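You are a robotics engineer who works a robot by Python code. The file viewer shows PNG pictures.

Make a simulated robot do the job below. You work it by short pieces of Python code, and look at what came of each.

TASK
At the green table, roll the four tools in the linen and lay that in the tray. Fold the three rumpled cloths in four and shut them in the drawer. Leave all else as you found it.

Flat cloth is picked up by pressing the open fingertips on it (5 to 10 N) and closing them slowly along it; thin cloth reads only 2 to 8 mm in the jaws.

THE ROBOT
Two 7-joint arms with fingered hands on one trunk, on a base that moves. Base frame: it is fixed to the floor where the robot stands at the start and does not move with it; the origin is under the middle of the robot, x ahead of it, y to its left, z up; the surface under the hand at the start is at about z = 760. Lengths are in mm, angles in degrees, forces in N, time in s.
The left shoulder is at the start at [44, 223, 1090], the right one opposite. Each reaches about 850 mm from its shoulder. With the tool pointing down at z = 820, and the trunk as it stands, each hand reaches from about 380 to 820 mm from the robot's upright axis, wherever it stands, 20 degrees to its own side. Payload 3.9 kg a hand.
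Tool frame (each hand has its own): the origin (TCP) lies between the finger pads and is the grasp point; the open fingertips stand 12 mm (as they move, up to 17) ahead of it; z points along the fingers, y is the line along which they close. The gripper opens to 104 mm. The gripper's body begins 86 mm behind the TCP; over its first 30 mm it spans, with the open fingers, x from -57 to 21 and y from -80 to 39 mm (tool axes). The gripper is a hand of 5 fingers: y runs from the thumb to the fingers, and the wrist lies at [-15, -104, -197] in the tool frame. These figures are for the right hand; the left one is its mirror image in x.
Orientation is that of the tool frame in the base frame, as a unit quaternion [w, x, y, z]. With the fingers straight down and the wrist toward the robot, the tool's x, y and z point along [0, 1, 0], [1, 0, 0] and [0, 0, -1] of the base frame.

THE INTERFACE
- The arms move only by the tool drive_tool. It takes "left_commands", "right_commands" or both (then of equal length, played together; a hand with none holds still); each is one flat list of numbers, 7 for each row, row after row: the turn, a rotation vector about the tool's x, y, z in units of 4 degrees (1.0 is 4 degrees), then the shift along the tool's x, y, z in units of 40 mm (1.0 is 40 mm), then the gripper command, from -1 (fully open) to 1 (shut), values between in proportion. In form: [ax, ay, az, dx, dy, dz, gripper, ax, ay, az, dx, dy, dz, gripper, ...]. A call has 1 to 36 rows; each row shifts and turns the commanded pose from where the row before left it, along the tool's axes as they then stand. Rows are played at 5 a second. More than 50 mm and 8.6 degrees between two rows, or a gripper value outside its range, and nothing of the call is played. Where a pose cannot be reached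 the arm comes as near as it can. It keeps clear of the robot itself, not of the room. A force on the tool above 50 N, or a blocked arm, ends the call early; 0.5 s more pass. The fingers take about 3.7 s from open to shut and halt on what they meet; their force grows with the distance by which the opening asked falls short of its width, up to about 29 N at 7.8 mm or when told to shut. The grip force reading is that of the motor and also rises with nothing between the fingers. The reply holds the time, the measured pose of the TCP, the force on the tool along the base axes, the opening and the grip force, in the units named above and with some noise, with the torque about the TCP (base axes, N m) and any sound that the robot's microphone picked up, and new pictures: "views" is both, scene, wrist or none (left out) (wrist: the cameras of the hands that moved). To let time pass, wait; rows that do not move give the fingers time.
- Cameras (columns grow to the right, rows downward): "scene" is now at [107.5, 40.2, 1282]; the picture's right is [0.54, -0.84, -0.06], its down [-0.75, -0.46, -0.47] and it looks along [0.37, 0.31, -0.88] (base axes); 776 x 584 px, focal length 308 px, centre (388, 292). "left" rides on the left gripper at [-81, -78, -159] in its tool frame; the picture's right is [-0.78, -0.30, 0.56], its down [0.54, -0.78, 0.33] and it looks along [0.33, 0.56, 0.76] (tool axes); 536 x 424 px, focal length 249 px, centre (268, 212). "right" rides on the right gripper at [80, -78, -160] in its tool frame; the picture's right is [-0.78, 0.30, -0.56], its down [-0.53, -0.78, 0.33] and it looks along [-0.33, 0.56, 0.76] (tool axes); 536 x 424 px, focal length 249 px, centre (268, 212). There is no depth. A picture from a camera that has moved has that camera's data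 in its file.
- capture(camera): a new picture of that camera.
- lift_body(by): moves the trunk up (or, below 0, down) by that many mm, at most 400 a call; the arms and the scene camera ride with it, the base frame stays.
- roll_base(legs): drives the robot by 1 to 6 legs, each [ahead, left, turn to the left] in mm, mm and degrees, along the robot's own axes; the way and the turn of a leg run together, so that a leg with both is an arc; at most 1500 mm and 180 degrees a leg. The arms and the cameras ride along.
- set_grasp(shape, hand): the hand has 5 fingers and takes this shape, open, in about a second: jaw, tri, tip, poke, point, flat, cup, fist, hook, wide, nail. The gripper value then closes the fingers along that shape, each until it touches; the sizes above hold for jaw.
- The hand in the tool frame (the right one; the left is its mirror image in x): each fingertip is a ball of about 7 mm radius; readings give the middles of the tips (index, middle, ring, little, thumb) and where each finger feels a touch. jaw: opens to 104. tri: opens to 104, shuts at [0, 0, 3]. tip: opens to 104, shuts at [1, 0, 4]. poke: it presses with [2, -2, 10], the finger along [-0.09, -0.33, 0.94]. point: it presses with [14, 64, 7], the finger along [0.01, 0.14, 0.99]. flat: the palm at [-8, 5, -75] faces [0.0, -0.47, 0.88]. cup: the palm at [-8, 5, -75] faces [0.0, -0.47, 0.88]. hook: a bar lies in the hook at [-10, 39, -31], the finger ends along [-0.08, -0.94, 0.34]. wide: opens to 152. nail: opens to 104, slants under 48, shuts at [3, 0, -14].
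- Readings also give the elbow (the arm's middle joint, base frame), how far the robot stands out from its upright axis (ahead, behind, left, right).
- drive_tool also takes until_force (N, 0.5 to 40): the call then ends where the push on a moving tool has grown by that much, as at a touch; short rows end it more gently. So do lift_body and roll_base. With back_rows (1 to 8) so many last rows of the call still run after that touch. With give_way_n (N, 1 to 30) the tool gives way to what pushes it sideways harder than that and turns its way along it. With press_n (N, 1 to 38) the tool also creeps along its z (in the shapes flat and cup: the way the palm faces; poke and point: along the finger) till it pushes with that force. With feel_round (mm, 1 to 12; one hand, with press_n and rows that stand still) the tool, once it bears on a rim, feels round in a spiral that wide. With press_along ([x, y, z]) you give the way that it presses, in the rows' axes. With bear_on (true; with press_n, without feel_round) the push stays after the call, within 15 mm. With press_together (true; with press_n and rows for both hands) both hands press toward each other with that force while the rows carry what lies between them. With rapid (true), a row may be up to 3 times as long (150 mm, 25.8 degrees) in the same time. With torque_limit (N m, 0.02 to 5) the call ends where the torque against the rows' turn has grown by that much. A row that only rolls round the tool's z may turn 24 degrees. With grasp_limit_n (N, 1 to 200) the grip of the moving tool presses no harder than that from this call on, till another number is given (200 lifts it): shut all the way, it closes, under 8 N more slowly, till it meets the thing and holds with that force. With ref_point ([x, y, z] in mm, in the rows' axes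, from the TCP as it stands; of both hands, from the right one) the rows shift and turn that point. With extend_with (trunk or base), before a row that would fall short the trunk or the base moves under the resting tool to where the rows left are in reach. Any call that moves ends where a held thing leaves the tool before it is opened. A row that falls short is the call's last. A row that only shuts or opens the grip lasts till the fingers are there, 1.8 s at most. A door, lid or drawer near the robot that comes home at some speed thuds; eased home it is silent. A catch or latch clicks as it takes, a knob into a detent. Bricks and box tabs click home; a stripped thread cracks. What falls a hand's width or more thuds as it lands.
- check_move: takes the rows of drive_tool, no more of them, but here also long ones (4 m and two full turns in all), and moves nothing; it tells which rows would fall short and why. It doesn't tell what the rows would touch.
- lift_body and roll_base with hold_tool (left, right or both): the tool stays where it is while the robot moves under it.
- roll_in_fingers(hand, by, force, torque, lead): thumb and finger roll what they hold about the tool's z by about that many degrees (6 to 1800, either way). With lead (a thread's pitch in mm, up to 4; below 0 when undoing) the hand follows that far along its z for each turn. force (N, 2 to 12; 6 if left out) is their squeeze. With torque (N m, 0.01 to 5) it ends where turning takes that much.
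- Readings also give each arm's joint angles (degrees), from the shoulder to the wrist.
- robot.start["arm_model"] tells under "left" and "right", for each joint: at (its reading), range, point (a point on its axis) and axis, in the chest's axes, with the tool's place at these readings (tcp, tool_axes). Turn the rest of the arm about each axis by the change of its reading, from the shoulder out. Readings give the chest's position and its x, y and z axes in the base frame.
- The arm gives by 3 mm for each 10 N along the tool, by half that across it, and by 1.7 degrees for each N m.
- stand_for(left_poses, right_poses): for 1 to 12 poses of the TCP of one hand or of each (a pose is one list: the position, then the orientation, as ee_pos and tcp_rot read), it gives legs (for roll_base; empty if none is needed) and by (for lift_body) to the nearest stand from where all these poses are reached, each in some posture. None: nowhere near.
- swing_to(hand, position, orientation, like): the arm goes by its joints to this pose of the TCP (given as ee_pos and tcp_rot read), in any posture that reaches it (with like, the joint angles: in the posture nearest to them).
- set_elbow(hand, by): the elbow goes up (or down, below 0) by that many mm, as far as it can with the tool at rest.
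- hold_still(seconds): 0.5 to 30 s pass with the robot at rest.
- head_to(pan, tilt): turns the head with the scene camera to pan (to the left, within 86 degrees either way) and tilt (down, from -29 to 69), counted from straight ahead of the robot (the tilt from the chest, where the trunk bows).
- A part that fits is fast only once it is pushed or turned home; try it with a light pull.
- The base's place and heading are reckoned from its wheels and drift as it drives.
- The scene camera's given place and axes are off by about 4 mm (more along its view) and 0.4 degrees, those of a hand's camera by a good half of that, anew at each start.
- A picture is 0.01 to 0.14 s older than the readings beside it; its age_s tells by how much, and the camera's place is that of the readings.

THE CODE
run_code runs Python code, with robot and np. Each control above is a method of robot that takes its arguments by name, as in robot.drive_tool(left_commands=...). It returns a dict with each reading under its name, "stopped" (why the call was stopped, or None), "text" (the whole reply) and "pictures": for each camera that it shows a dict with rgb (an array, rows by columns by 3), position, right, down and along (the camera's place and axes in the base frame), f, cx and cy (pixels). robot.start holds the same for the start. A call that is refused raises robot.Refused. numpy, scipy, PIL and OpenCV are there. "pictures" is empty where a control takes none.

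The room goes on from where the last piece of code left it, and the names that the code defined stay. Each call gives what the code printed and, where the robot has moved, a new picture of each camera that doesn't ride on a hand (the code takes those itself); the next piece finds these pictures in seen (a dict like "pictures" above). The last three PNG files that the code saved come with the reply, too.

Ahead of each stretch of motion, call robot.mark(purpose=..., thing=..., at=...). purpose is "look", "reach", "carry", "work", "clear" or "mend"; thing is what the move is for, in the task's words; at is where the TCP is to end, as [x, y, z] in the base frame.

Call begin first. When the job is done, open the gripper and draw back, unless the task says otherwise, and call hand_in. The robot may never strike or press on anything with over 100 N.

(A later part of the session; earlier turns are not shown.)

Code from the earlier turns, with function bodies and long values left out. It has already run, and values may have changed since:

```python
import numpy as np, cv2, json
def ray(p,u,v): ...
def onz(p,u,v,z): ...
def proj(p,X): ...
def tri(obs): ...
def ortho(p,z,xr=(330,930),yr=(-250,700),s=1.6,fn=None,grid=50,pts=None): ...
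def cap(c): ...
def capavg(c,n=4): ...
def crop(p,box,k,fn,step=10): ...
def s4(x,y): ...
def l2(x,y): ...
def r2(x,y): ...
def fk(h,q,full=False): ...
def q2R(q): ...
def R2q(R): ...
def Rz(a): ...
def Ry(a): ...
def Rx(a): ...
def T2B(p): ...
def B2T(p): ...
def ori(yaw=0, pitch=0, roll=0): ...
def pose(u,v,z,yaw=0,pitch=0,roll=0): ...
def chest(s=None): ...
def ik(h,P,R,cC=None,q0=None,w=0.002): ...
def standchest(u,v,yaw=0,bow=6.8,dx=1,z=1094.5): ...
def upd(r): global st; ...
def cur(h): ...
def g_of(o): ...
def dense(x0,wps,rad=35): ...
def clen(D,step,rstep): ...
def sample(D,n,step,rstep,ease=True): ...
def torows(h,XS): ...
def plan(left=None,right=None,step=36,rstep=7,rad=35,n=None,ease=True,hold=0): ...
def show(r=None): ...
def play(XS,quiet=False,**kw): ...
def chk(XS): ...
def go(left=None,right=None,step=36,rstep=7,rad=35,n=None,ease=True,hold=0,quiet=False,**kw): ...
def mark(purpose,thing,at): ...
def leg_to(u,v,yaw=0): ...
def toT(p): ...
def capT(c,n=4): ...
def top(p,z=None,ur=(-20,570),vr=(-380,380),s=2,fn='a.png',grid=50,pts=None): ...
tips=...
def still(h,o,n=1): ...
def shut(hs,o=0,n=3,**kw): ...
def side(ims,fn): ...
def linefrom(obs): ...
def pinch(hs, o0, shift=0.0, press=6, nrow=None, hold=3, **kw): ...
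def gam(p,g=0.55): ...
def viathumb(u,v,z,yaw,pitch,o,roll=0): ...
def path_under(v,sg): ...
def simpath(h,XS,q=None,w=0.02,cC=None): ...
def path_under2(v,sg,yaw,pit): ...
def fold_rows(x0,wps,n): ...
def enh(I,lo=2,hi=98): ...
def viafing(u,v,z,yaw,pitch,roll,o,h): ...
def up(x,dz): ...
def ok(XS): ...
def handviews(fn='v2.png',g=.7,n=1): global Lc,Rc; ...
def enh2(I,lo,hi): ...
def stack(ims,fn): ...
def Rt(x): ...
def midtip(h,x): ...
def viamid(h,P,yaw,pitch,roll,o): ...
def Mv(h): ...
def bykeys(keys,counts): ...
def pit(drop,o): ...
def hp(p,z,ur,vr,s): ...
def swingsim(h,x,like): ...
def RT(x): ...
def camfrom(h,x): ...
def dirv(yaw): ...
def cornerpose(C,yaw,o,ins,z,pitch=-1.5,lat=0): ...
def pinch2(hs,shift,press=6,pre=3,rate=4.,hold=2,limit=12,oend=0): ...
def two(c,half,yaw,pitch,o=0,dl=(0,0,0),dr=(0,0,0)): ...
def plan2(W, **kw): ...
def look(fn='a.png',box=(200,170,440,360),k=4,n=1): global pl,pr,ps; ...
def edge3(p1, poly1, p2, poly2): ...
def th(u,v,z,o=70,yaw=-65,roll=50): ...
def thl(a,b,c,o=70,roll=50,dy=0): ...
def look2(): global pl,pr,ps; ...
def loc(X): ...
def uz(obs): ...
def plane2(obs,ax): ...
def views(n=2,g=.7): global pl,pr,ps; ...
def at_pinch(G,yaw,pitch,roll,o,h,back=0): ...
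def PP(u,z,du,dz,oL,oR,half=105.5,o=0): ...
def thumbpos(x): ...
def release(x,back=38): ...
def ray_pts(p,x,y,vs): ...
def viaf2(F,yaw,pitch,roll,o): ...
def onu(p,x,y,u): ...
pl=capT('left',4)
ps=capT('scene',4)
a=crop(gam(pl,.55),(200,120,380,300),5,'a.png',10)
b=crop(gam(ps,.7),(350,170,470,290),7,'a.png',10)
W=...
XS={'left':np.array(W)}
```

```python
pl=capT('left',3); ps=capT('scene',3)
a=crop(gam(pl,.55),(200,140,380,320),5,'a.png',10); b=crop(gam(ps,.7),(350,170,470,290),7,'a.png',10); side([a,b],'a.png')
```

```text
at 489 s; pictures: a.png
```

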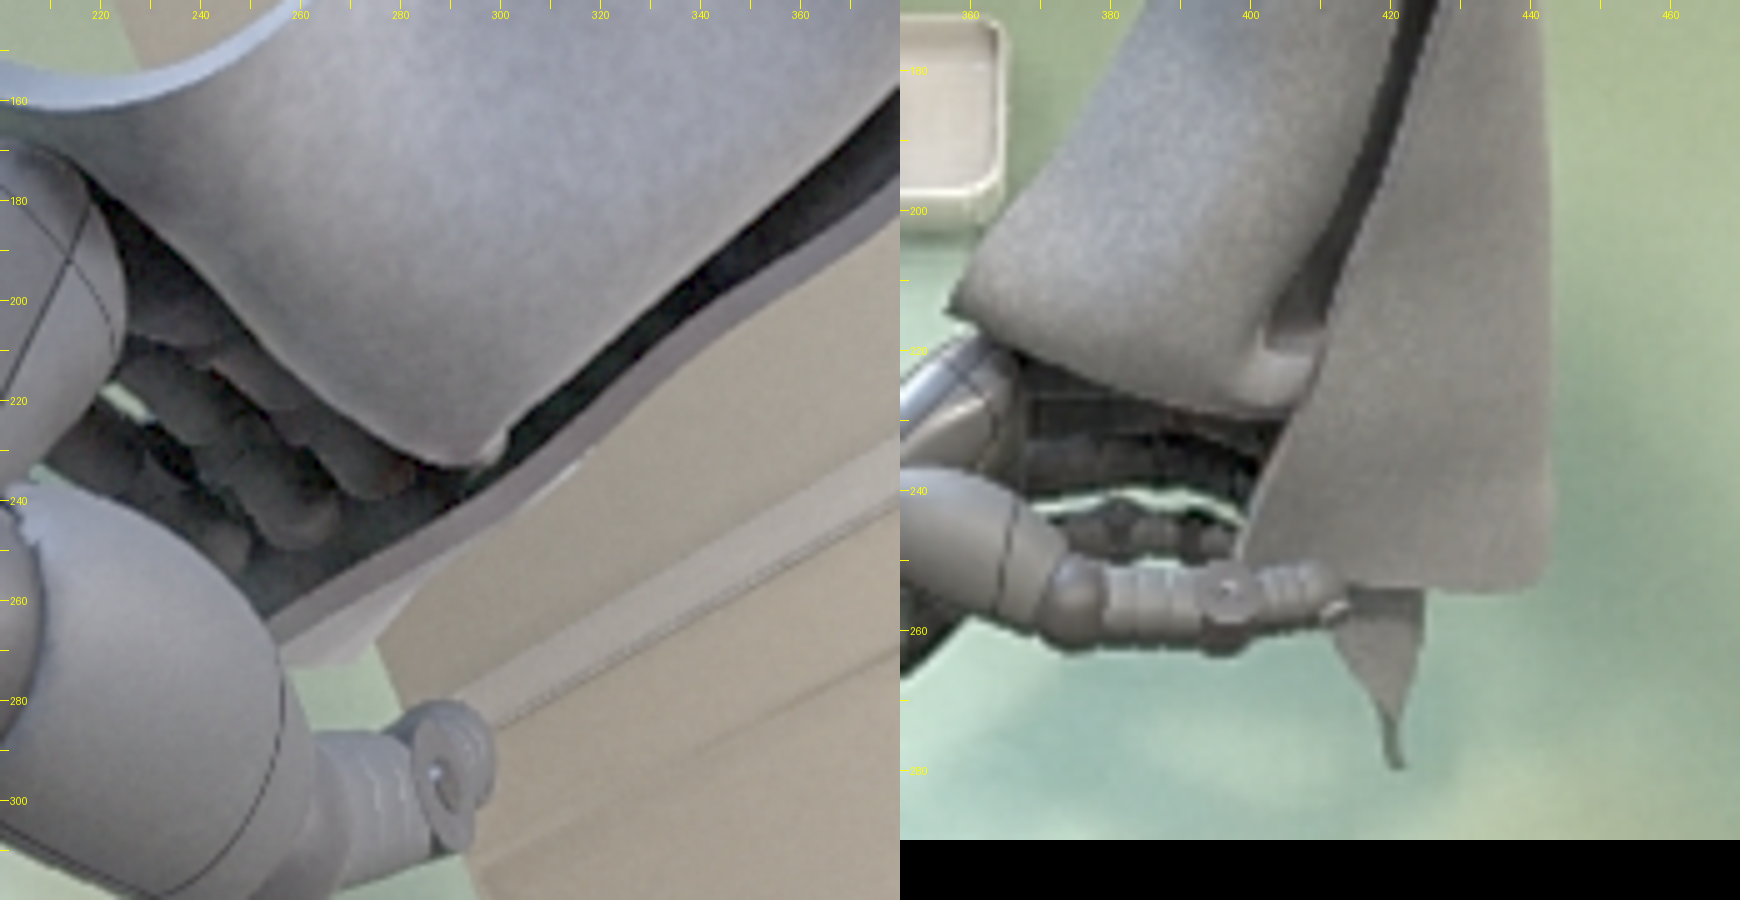

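```python
print(edge3(ps,[(398,249),(401,240),(405,231),(410,220),(415,205)],pl,[(240,272),(255,264),(275,253),(295,241),(315,226),(335,207),(355,193),(380,177)]))
print(edge3(pl,[(240,196),(255,212),(270,225),(285,232),(296,233)],ps,[(357,214),(368,221),(380,225),(392,228.5),(402,230),(407,228)]))
print(edge3(ps,[(414,254),(425,254.3)],pl,[(250,274),(262,273),(272,272)]))
```

```text
[[  27.7  -77.1  899.8]
 [  27.6  -81.5  921.7]
 [  29.5  -87.4  939.9]
 [  34.5  -94.5  958.7]
 [  39.9 -100.9  983.3]]
[[ 50.5 -35.2 938.7]
 [ 47.4 -53.6 933.6]
 [ 45.4 -75.9 928.6]
 [ 37.4 -82.4 934.3]
 [ 29.  -75.8 943.9]]
[[  31.  -105.9  883.4]
 [  34.7 -126.   878.6]]
at 489 s; pictures: none, as the robot has not moved
```

```python
c=cur('left'); x1=c.copy(); x1[1]-=3; x1[2]-=1; x1[0]+=1; x1[6]=0
XS={'left':np.array([c+(x1-c)*min(1,(i+1)/6) for i in range(9)])}
r=play(XS,grasp_limit_n=14); print(tips('left').round(1))
views(2,.6); crop(gam(ps,.7),(330,150,480,300),6,'a.png',10)
```

```text
L [ 31.2 -97.1 908.2  -5.8   0.1 -86.3] w 6.2 gf 13.9 F [-0.5, 0.1, -0.3] q [ 59  42 -76 105 130   3  18]
R [  74.7 -115.5 1107.5  104.9   15.1    7.8] w 0.0 gf 13.5 F [-0.5, 0.1, -1.0] q [ 103   14  -57   42  122 -105  -58]
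t 492.6 stopped: None
  | left joints allow a turn about the tool's z of: [170.0, -180.0]
[[  40.2 -102.5  914.8]
 [  39.1  -99.2  896.6]
 [  35.9  -95.6  880.8]
 [  39.7  -83.4  866.3]
 [  26.8  -97.8  910.6]]
at 493 s; pictures: scene, b.png, a.png
```

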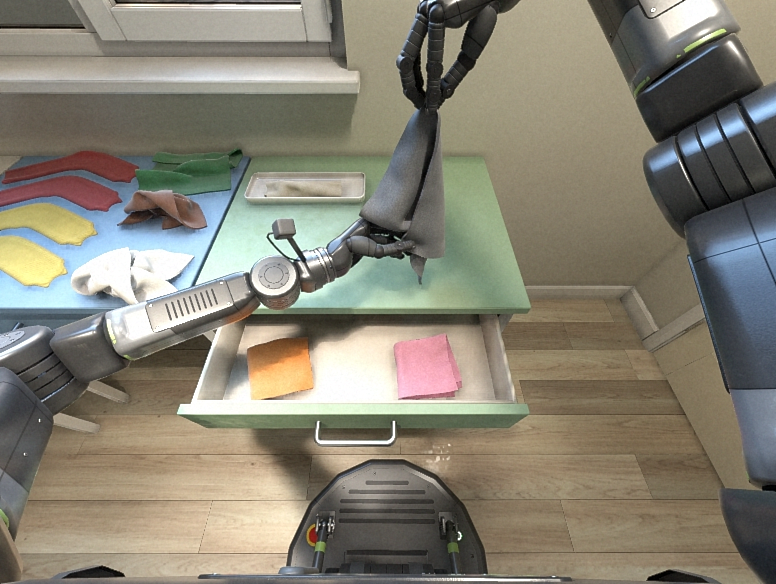

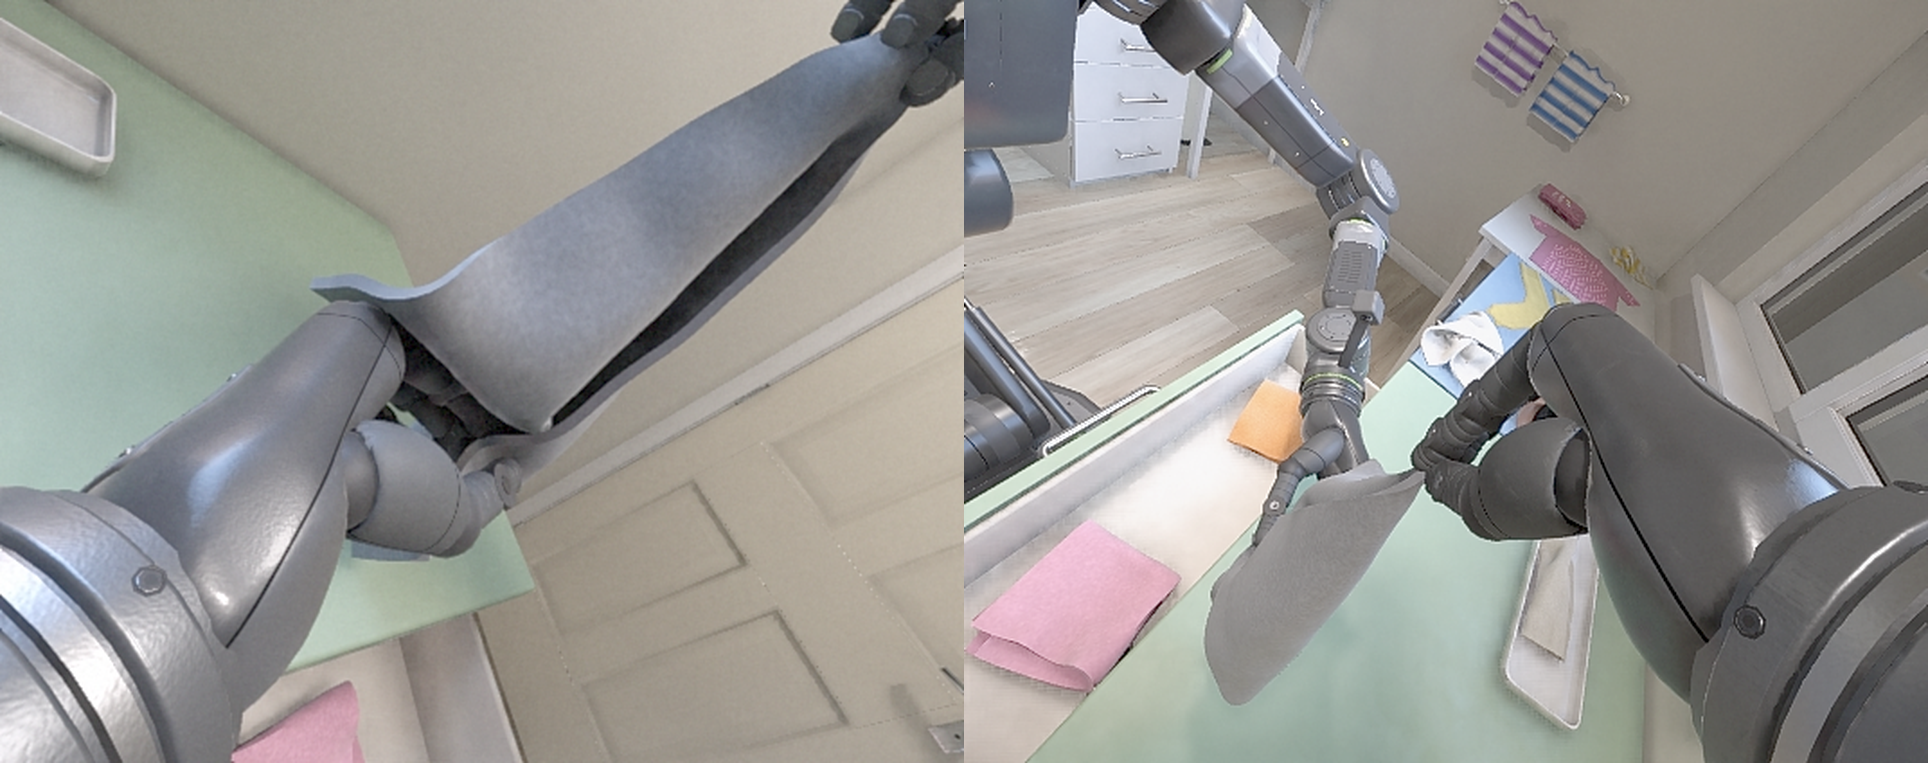

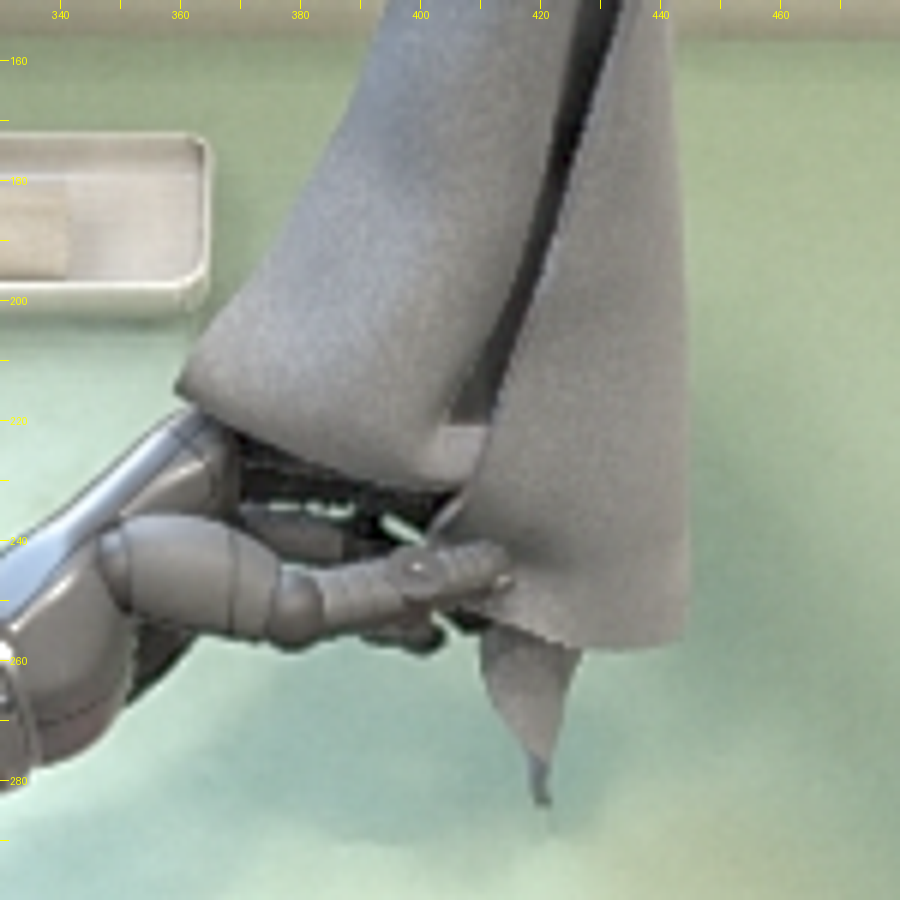

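```python
W=[([50,-35,925,-8,0,-76,0],[85,-125,1100,80,15,8,0]),
   ([62,10,972,-6,5,-58,0],[92,-140,1092,52,16,12,0]),
   ([66,45,1003,-4,12,-38,0],[80,-140,1066,25,18,16,0]),
   ([62,70,1012,-5,20,-16,0],[62,-126,1020,5,20,20,0])]
mark('work','grey cloth',W[-1][0])
XS=plan2(W,step=21); print(len(XS['left']), np.linalg.norm(XS['left'][:,:3]-XS['right'][:,:3],axis=1).round(0))
for h in XS:
    for x,(q,e) in list(zip(XS[h],simpath(h,XS[h])))[::4]: print(x.round(0),q,e)
if ok(XS): r=play(XS)
```

```text
27 [203. 201. 200. 199. 198. 199. 198. 196. 194. 193. 193. 193. 193. 193. 193. 192. 192. 193. 194. 194. 195. 194. 194. 194. 195. 196. 196.]
[ 33. -93. 909.  -6.   0. -86.   0.] [ 60  42 -76 105 131   2  18] 0.0
[ 44. -53. 920.  -7.   0. -79.   0.] [ 70  49 -82 105 132  -3  20] 0.0
[ 54. -21. 940.  -7.   2. -70.   0.] [ 88  53 -97 107 131  -4  26] 0.0
[ 61.   5. 967.  -6.   5. -60.   0.] [ 116   52 -123  110  131    0   31] 0.0
[ 64.  27. 987.  -5.   8. -48.   0.] [ 139   44 -146  113  136    6   31] 0.0
[  65.   48. 1004.   -4.   13.  -35.    0.] [ 143   45 -147  114  164    5   -5] 24.7
[  63.   65. 1010.   -5.   19.  -20.    0.] [ 142   48 -147  117  164   14  -21] 60.4
[  76. -116. 1107.  103.   15.    8.    0.] [ 103   15  -57   44  122 -103  -56] 0.0
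[  82. -122. 1102.   87.   15.    8.    0.] [ 99  24 -57  60 118 -90 -41] 0.0
[  87. -130. 1097.   71.   15.    9.    0.] [ 98  31 -58  73 113 -78 -24] 0.0
[  91. -138. 1093.   55.   16.   12.    0.] [ 97  37 -61  84 105 -68  -6] 0.0
[  86. -140. 1079.   39.   17.   14.    0.] [ 96  43 -64  97  91 -60  18] 0.0
[  78. -138. 1060.   23.   18.   16.    0.] [ 95  46 -67 109  72 -59  46] 0.0
[  65. -129. 1028.    9.   20.   19.    0.] [ 91  45 -68 119  51 -66  72] 0.0
L [  61.9   70.5 1013.4   -5.2   19.8  -15.5] w 5.7 gf 13.7 F [-0.5, -0.6, -0.3] q [ 92  54 -72 123  50 -65  72]
R [  60.7 -126.3 1020.     5.2   19.8   20.2] w 0.0 gf 13.5 F [0.0, 0.5, -1.1] q [ 94  46 -74 122  47 -67  80]
t 499.4 stopped: None
  | left joints allow a turn about the tool's z of: [220.0, -110.0] | right joints allow a turn about the tool's z of: [110.0, -220.0]
at 500 s; pictures: scene
```

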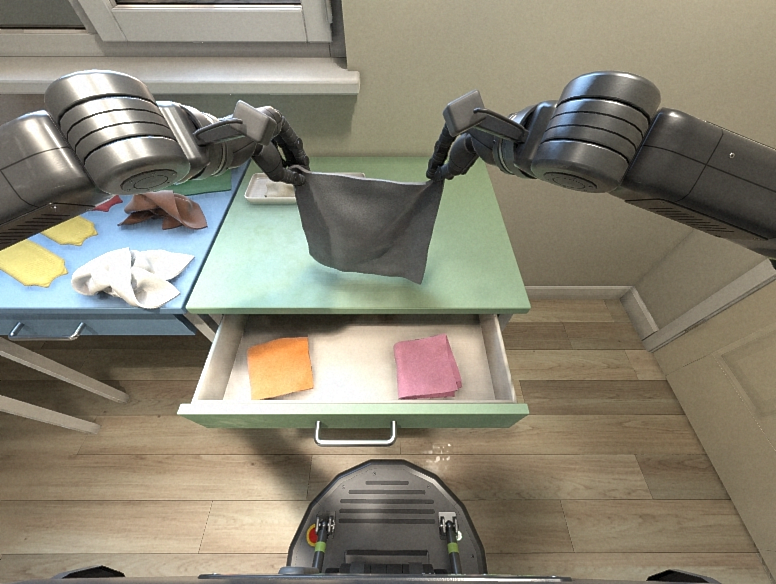

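```python
views(3,.6); crop(gam(ps,.7),(250,80,540,340),4,'a.png',20)
```

```text
at 502 s; pictures: b.png, a.png
```

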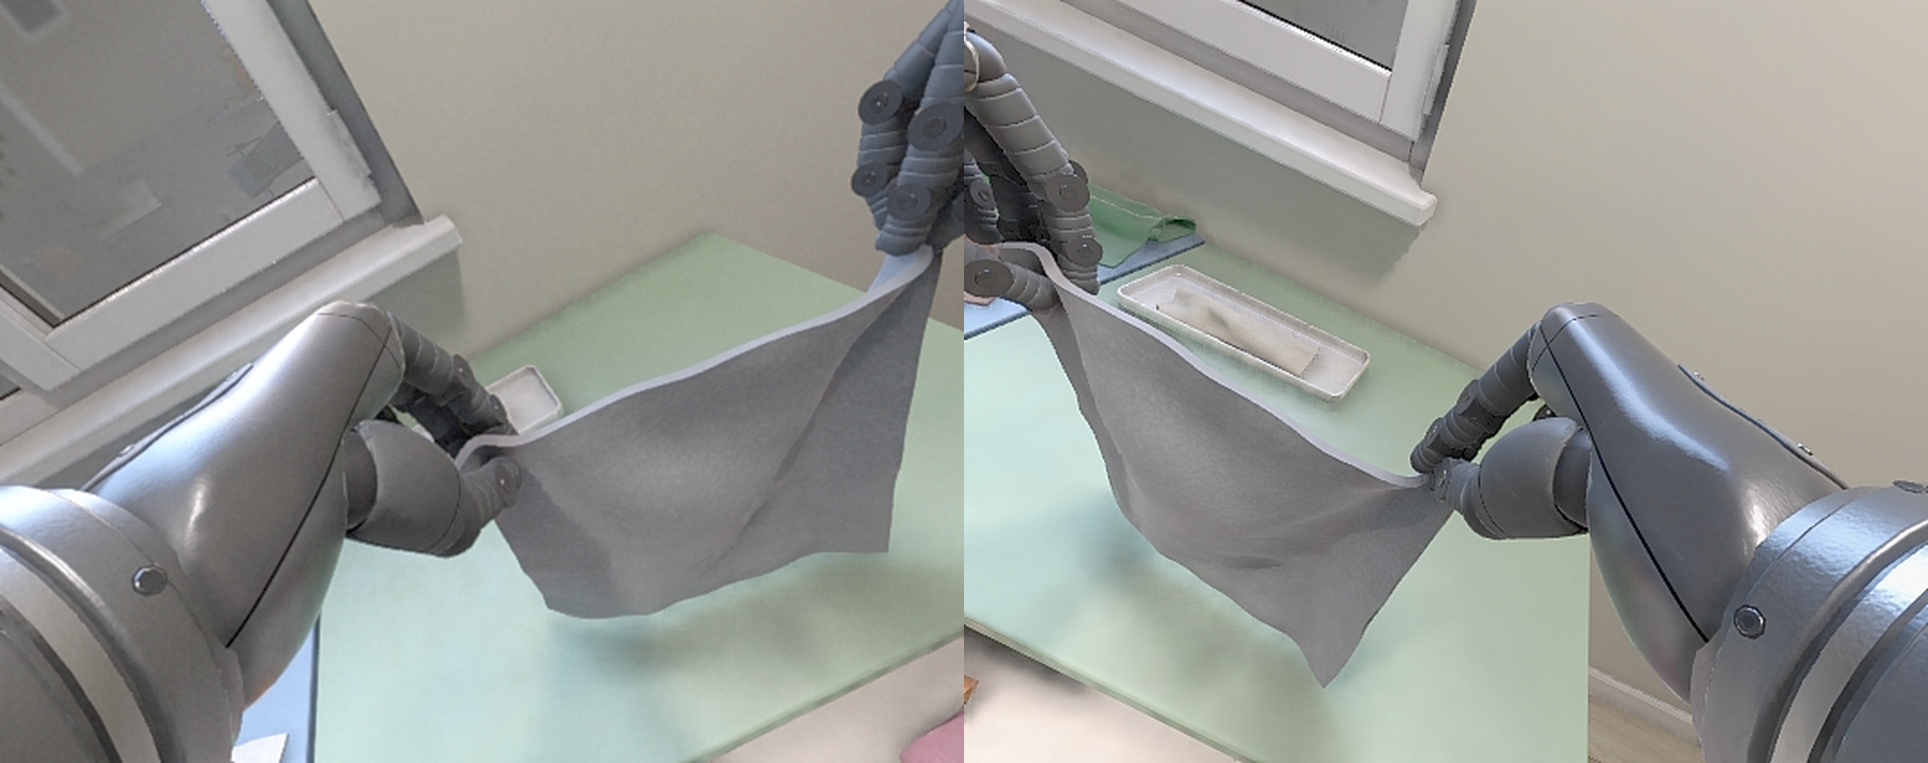

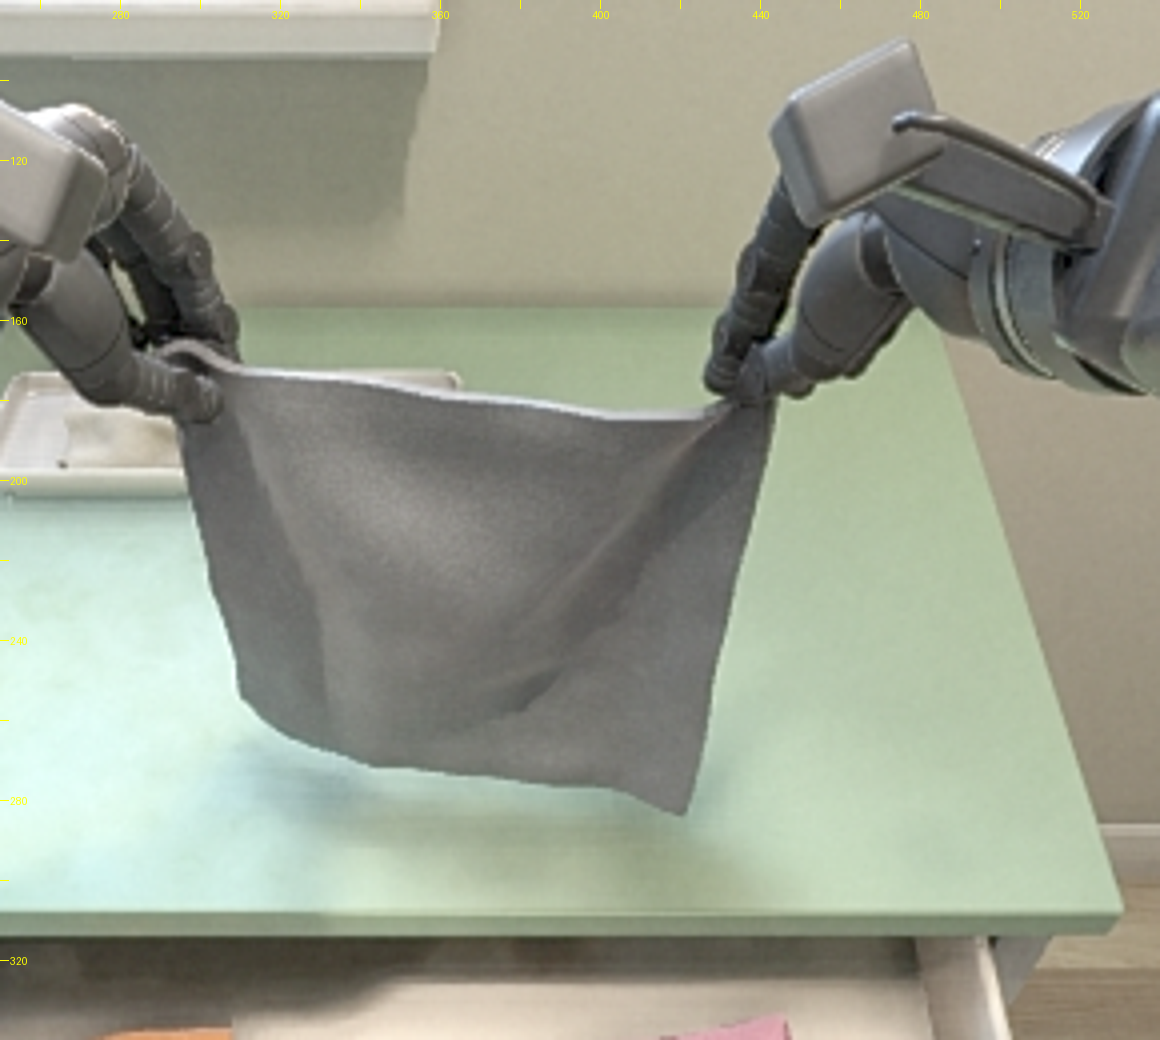

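```python
pl=capT('left',6); pr=capT('right',6); ps=capT('scene',6)
BL=tri([(pl,305,338),(ps,310,254)]); BR=tri([(pl,493.5,306.5),(pr,200.5,382),(ps,421,283.5)]); print(BL,BR,np.linalg.norm(BL[0]-BR[0]))
print(edge3(pl,[(305,338),(325,343),(360,341),(395,328),(430,316),(450,307),(475,306.5),(493,306.5)],ps,[(310,254),(318,263),(330,267.5),(343,271.5),(365,273),(390,276.5),(403,277),(412,280.5),(421,283.5)]))
a=crop(gam(pl,.5),(466,95,536,185),9,'a.png',10); b=crop(gam(pr,.5),(0,110,80,200),8,'a.png',10); c=crop(gam(ps,.5),(415,155,460,200),12,'a.png',10); side([a,b,c],'a.png')
print(tips('right').round(1),tips('left').round(1))
```

```text
(array([ 95.8, 100.6, 812.9]), [array([-0.5,  0.6]), array([ 0.5, -0.2])]) (array([  45.2, -128.3,  777. ]), [array([-0.9, -1.4]), array([-0.5,  1.2]), array([-0.2,  0.2])]) 237.20818325946811
[[ 105.   102.4  795.4]
 [  92.7   80.5  781.9]
 [  74.9   36.1  781.1]
 [  70.3  -13.2  780.5]
 [  66.2  -60.8  775.2]
 [  65.6  -89.2  773.7]
 [  51.7 -110.8  779. ]
 [  41.1 -123.2  785.6]]
[[  63.4 -121.3 1018.8]
 [  78.8 -133.2 1019.4]
 [  72.2 -151.1 1012. ]
 [  71.8 -170.2 1018.6]
 [  62.4 -131.7 1017.1]] [[  70.8   61.9 1014.7]
 [  71.1   79.9 1011.9]
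 [  70.9   96.3 1008.2]
 [  72.5  114.1 1015.6]
 [  57.6   68.2 1011.6]]
at 502 s; pictures: a.png
```

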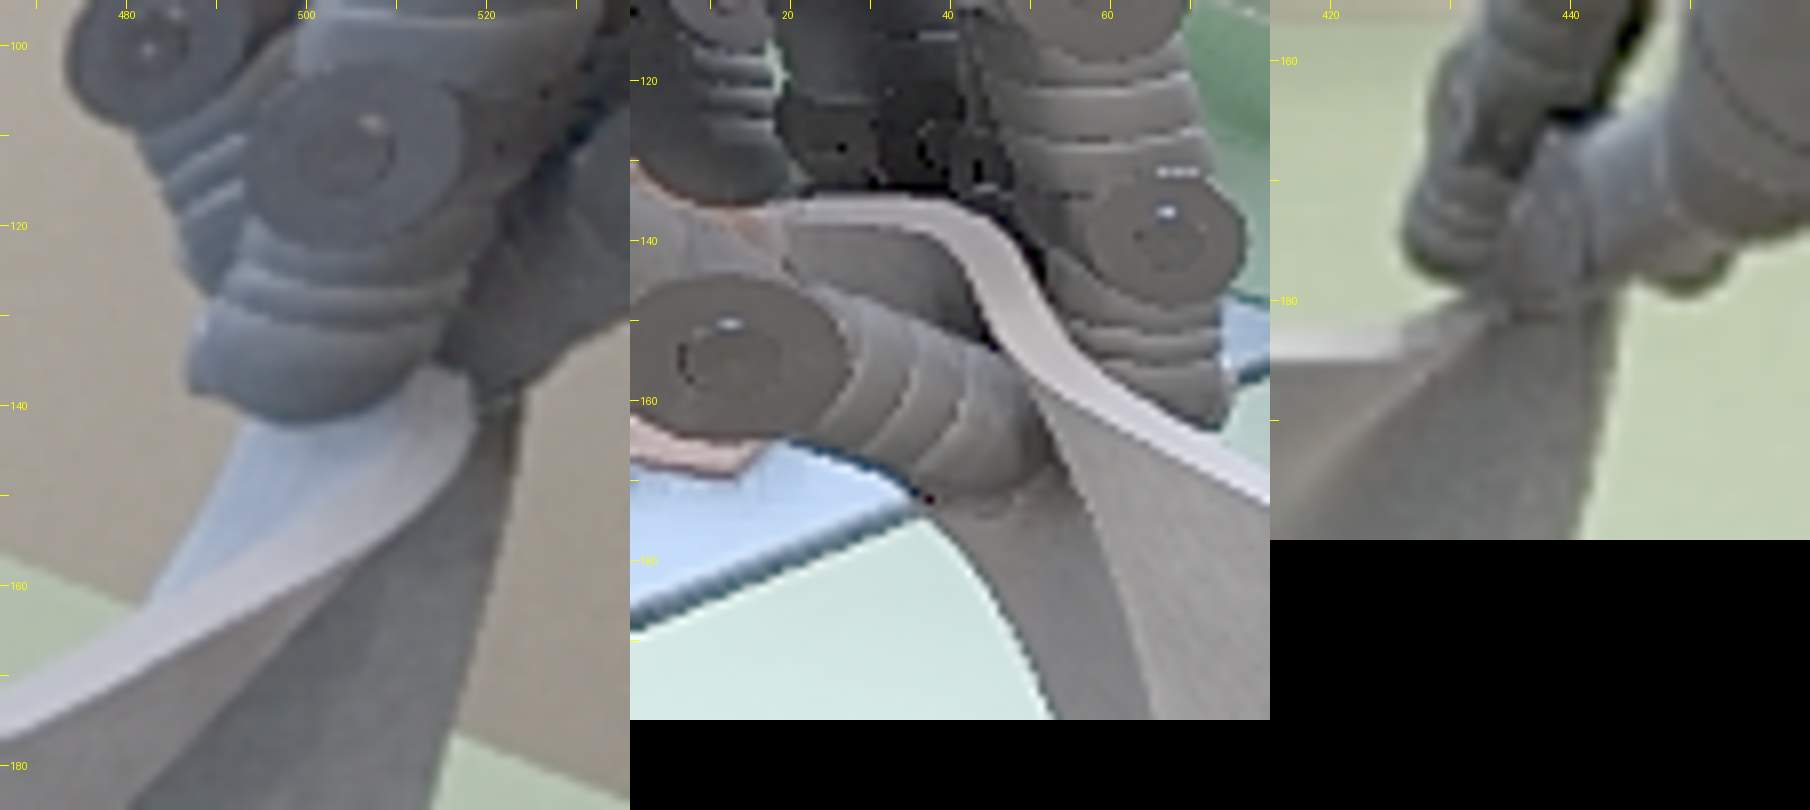

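```python
def PG(u,z,dz,oL,oR,half=101):
    return ([u,-27+half,z,*oL,0],[u,-27-half,z+dz,*oR,0])
W=[PG(22,1000,14,(-5,14,-16),(3,14,20)),PG(30,988,15,(-5,12,-16),(3,12,20)),PG(95,955,15,(-4,8,-16),(0,8,20)),PG(160,903,14,(-3,6,-16),(0,6,20)),PG(200,870,13,(-3,6,-16),(0,6,20))]
mark('work','grey cloth',W[-1][0])
XS=plan2(W,step=16,rad=12); print(len(XS['left']), np.linalg.norm(XS['left'][:,:3]-XS['right'][:,:3],axis=1).round(0))
if ok(XS): r=play(XS)
views(3,.6); top(gam(ps,.8),762,(0,280),(-200,160),3.5,'a.png',20)
```

```text
19 [198. 199. 201. 203. 203. 203. 203. 203. 203. 203. 203. 203. 203. 202. 202. 202. 202. 202. 202.]
L [200.8  72.1 870.3  -3.1   6.4 -16.1] w 5.7 gf 13.8 F [-0.5, -0.2, -0.2] q [ 85  37 -79  82  59 -51  53]
R [ 200.7 -127.6  883.3   -0.2    6.5   20.2] w 0.0 gf 14.4 F [-0.3, 0.1, -0.8] q [ 86  30 -80  81  54 -52  65]
t 506.1 stopped: None
  | left joints allow a turn about the tool's z of: [80.0, -100.0] | right joints allow a turn about the tool's z of: [90.0, -90.0]
at 506 s; pictures: scene, b.png, a.png
```

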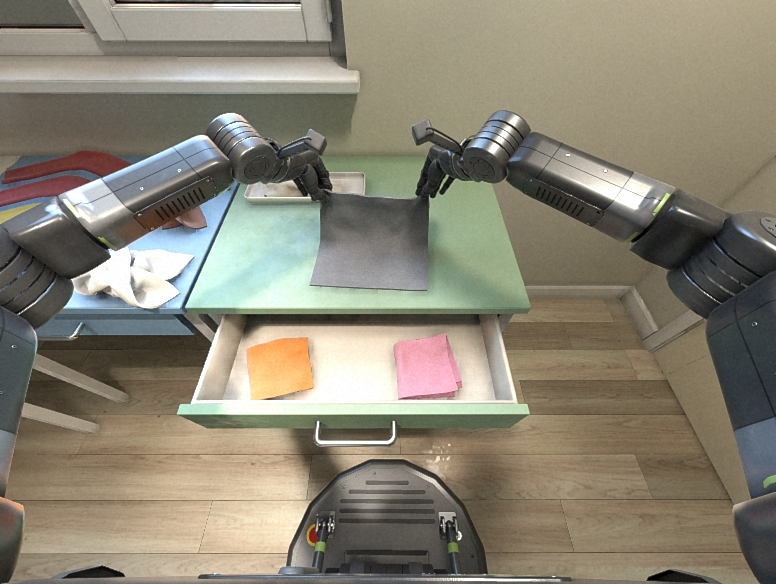

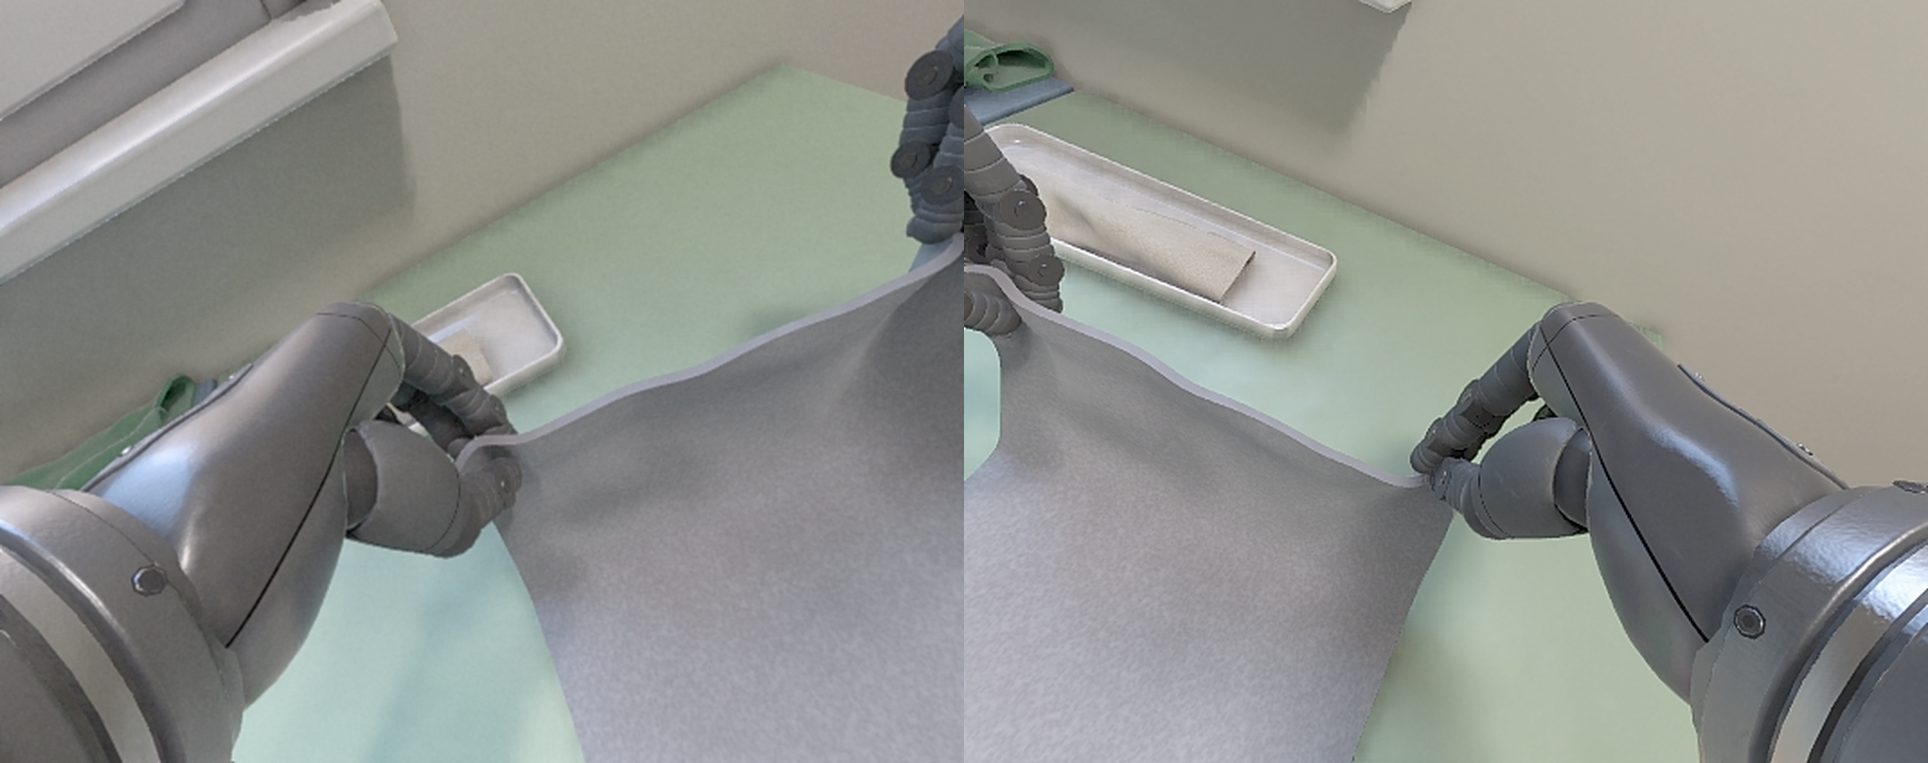

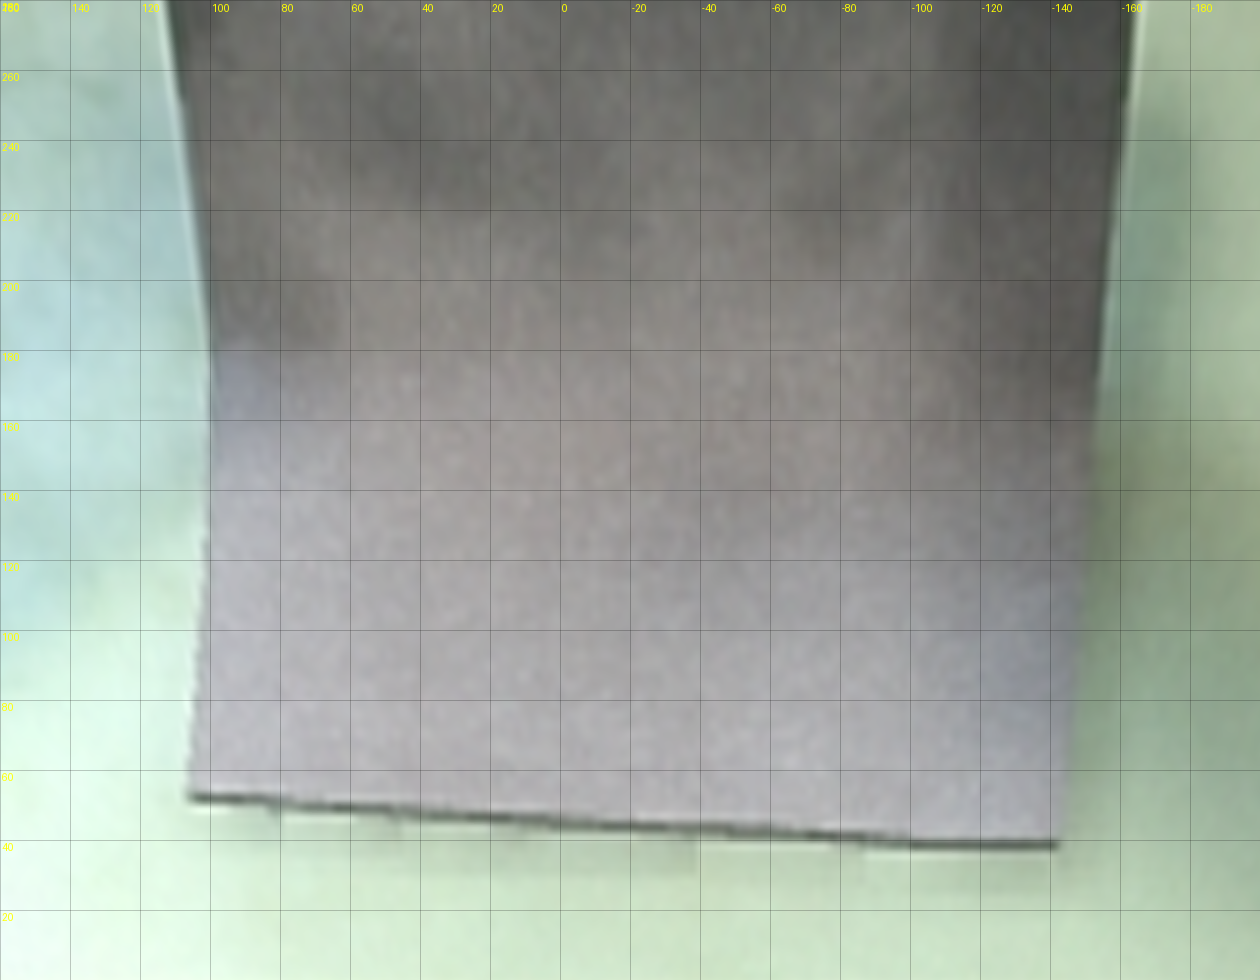

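```python
W=[([168,75,871,-7,20,-13,0],[160,-126,884,4,20,16,0]),
   ([122,78,850,-13,35,-8,0],[105,-124,859,10,35,10,0]),
   ([89,80,815,-17,45,-3,0],[66,-122,819,15,45,4,0]),
   ([71,81,786,-19,50,0,0],[47,-120,786,17,50,0,0])]
mark('work','grey cloth',W[-1][0])
XS=plan2(W,step=17); print(len(XS['left']), np.linalg.norm(XS['left'][:,:3]-XS['right'][:,:3],axis=1).round(0))
if ok(XS): r=play(XS)
views(4,.6); top(gam(ps,.8),763,(0,240),(-200,160),3.5,'a.png',20)
```

```text
18 [200. 201. 201. 201. 201. 202. 202. 202. 202. 203. 203. 203. 203. 203. 203. 203. 203. 202.]
L [ 70.1  81.  786.3 -18.8  49.8  -0.4] w 4.1 gf 14.4 F [-0.4, -1.0, 0.0] q [ 34  50 -62 112 -50 -36 101]
R [  46.7 -120.   787.9   17.1   49.6   -0.2] w 0.0 gf 13.8 F [0.7, 0.8, -0.9] q [ 51  41 -87 114 -45 -59 100]
t 510.9 stopped: None
  | left joints allow a turn about the tool's z of: [290.0, -160.0] | right joints allow a turn about the tool's z of: [150.0, -310.0]
at 511 s; pictures: scene, b.png, a.png
```

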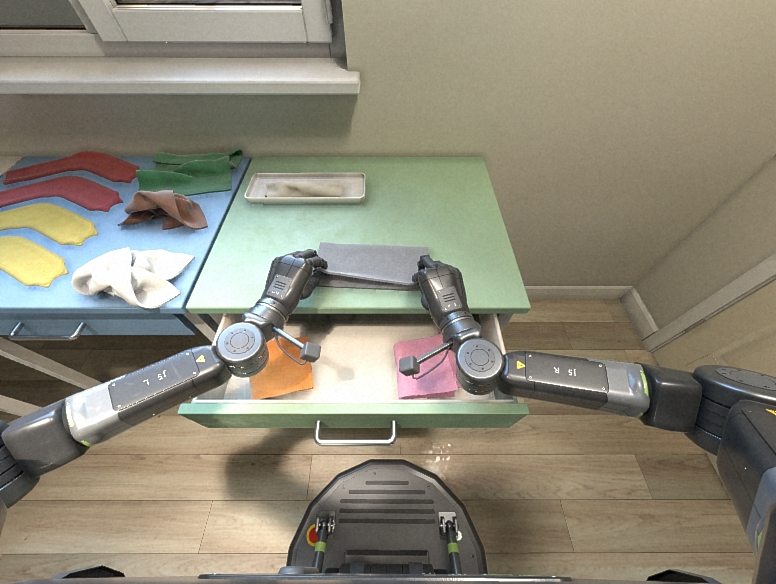

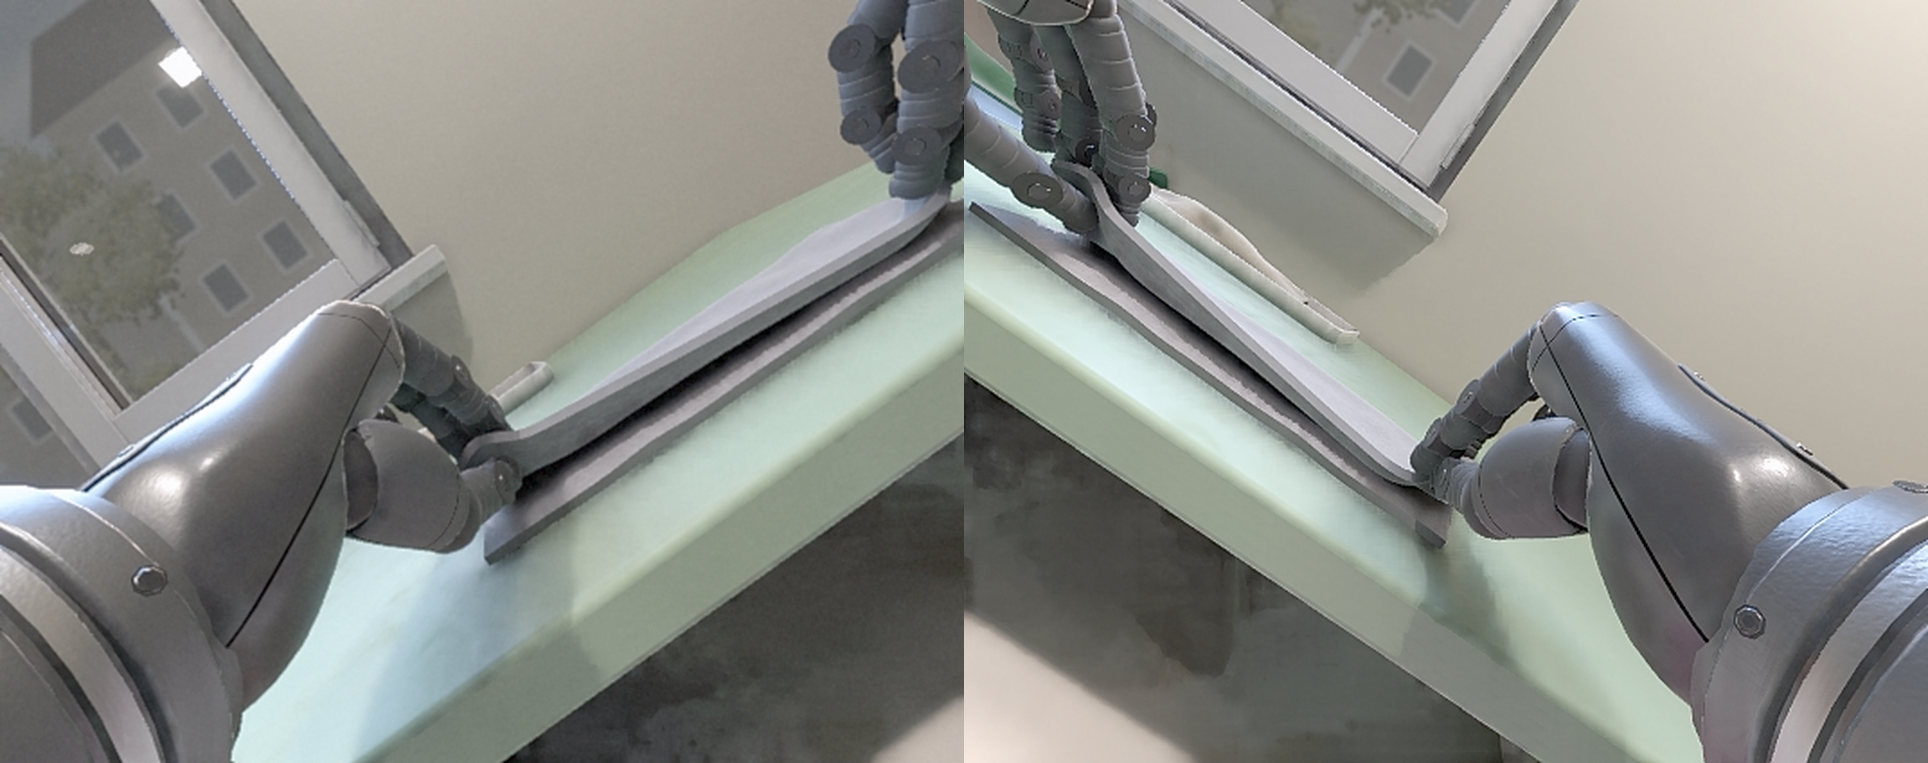

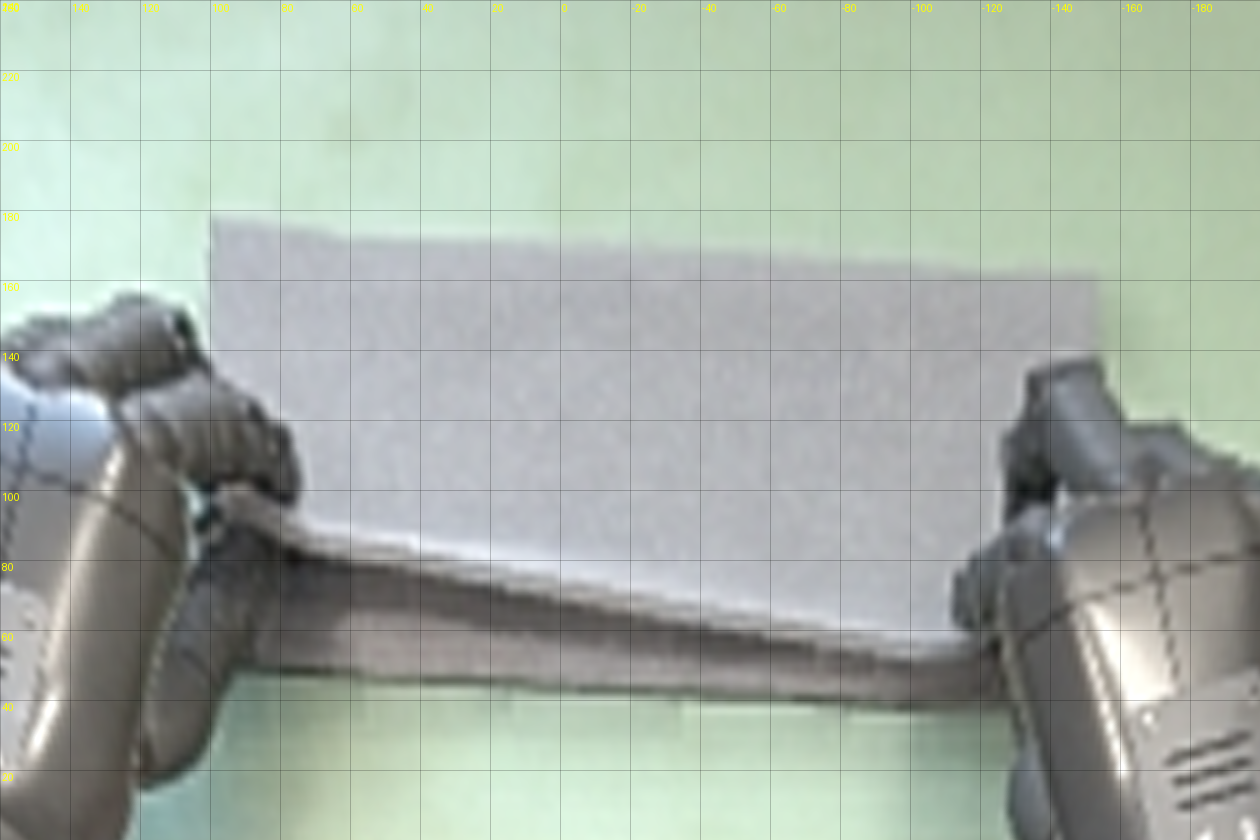

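```python
sp=[proj(ps,np.array([u,v,763.])) for u,v in ((85,70),(77,20),(67,-30),(58,-80),(55,-110))]
tl=[(272,243),(288,243),(305,238),(340,217),(380,192),(420,171),(460,149),(495,133),(515,122),(524,110)]
tr=[(70,100),(78,115),(95,136),(125,163),(160,195),(195,227),(220,249),(240,264),(255,267)]
print(edge3(ps,sp,pl,tl)); print(edge3(ps,sp,pr,tr))
print('lowL',tri([(pl,271.5,311),(pr,4.5,115)]),'lowR',onz(pr,265,303,761.5))
sp=[proj(ps,np.array([u,v,763.])) for u,v in ((47,70),(45,20),(42,-30),(39,-80),(37.5,-110))]
print([onz(ps,*p,761).round(1) for p in sp])
a=crop(gam(pl,.6),(240,80,536,330),3,'a.png',20); b=crop(gam(pr,.6),(0,70,300,320),3,'a.png',20); side([a,b],'a.png')
```

```text
[[  63.4   63.3  789.9]
 [  60.5   16.8  783.9]
 [  53.   -31.1  781. ]
 [  49.2  -79.5  775. ]
 [  49.6 -109.3  770.2]]
[[  64.6   63.6  788.5]
 [  62.5   17.4  781.2]
 [  56.1  -30.7  777.1]
 [  50.6  -79.8  772.9]
 [  47.2 -109.1  773.4]]
lowL (array([ 49.5, 101.2, 760.9]), [array([0.2, 0.4]), array([ 0.4, -0.3])]) lowR [  40.  -139.4  761.5]
[array([ 48.5,  70.4, 761. ]), array([ 46.5,  20.3, 761. ]), array([ 43.5, -29.9, 761. ]), array([ 40.4, -80.1, 761. ]), array([  38.9, -110.2,  761. ])]
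at 511 s; pictures: a.png
```

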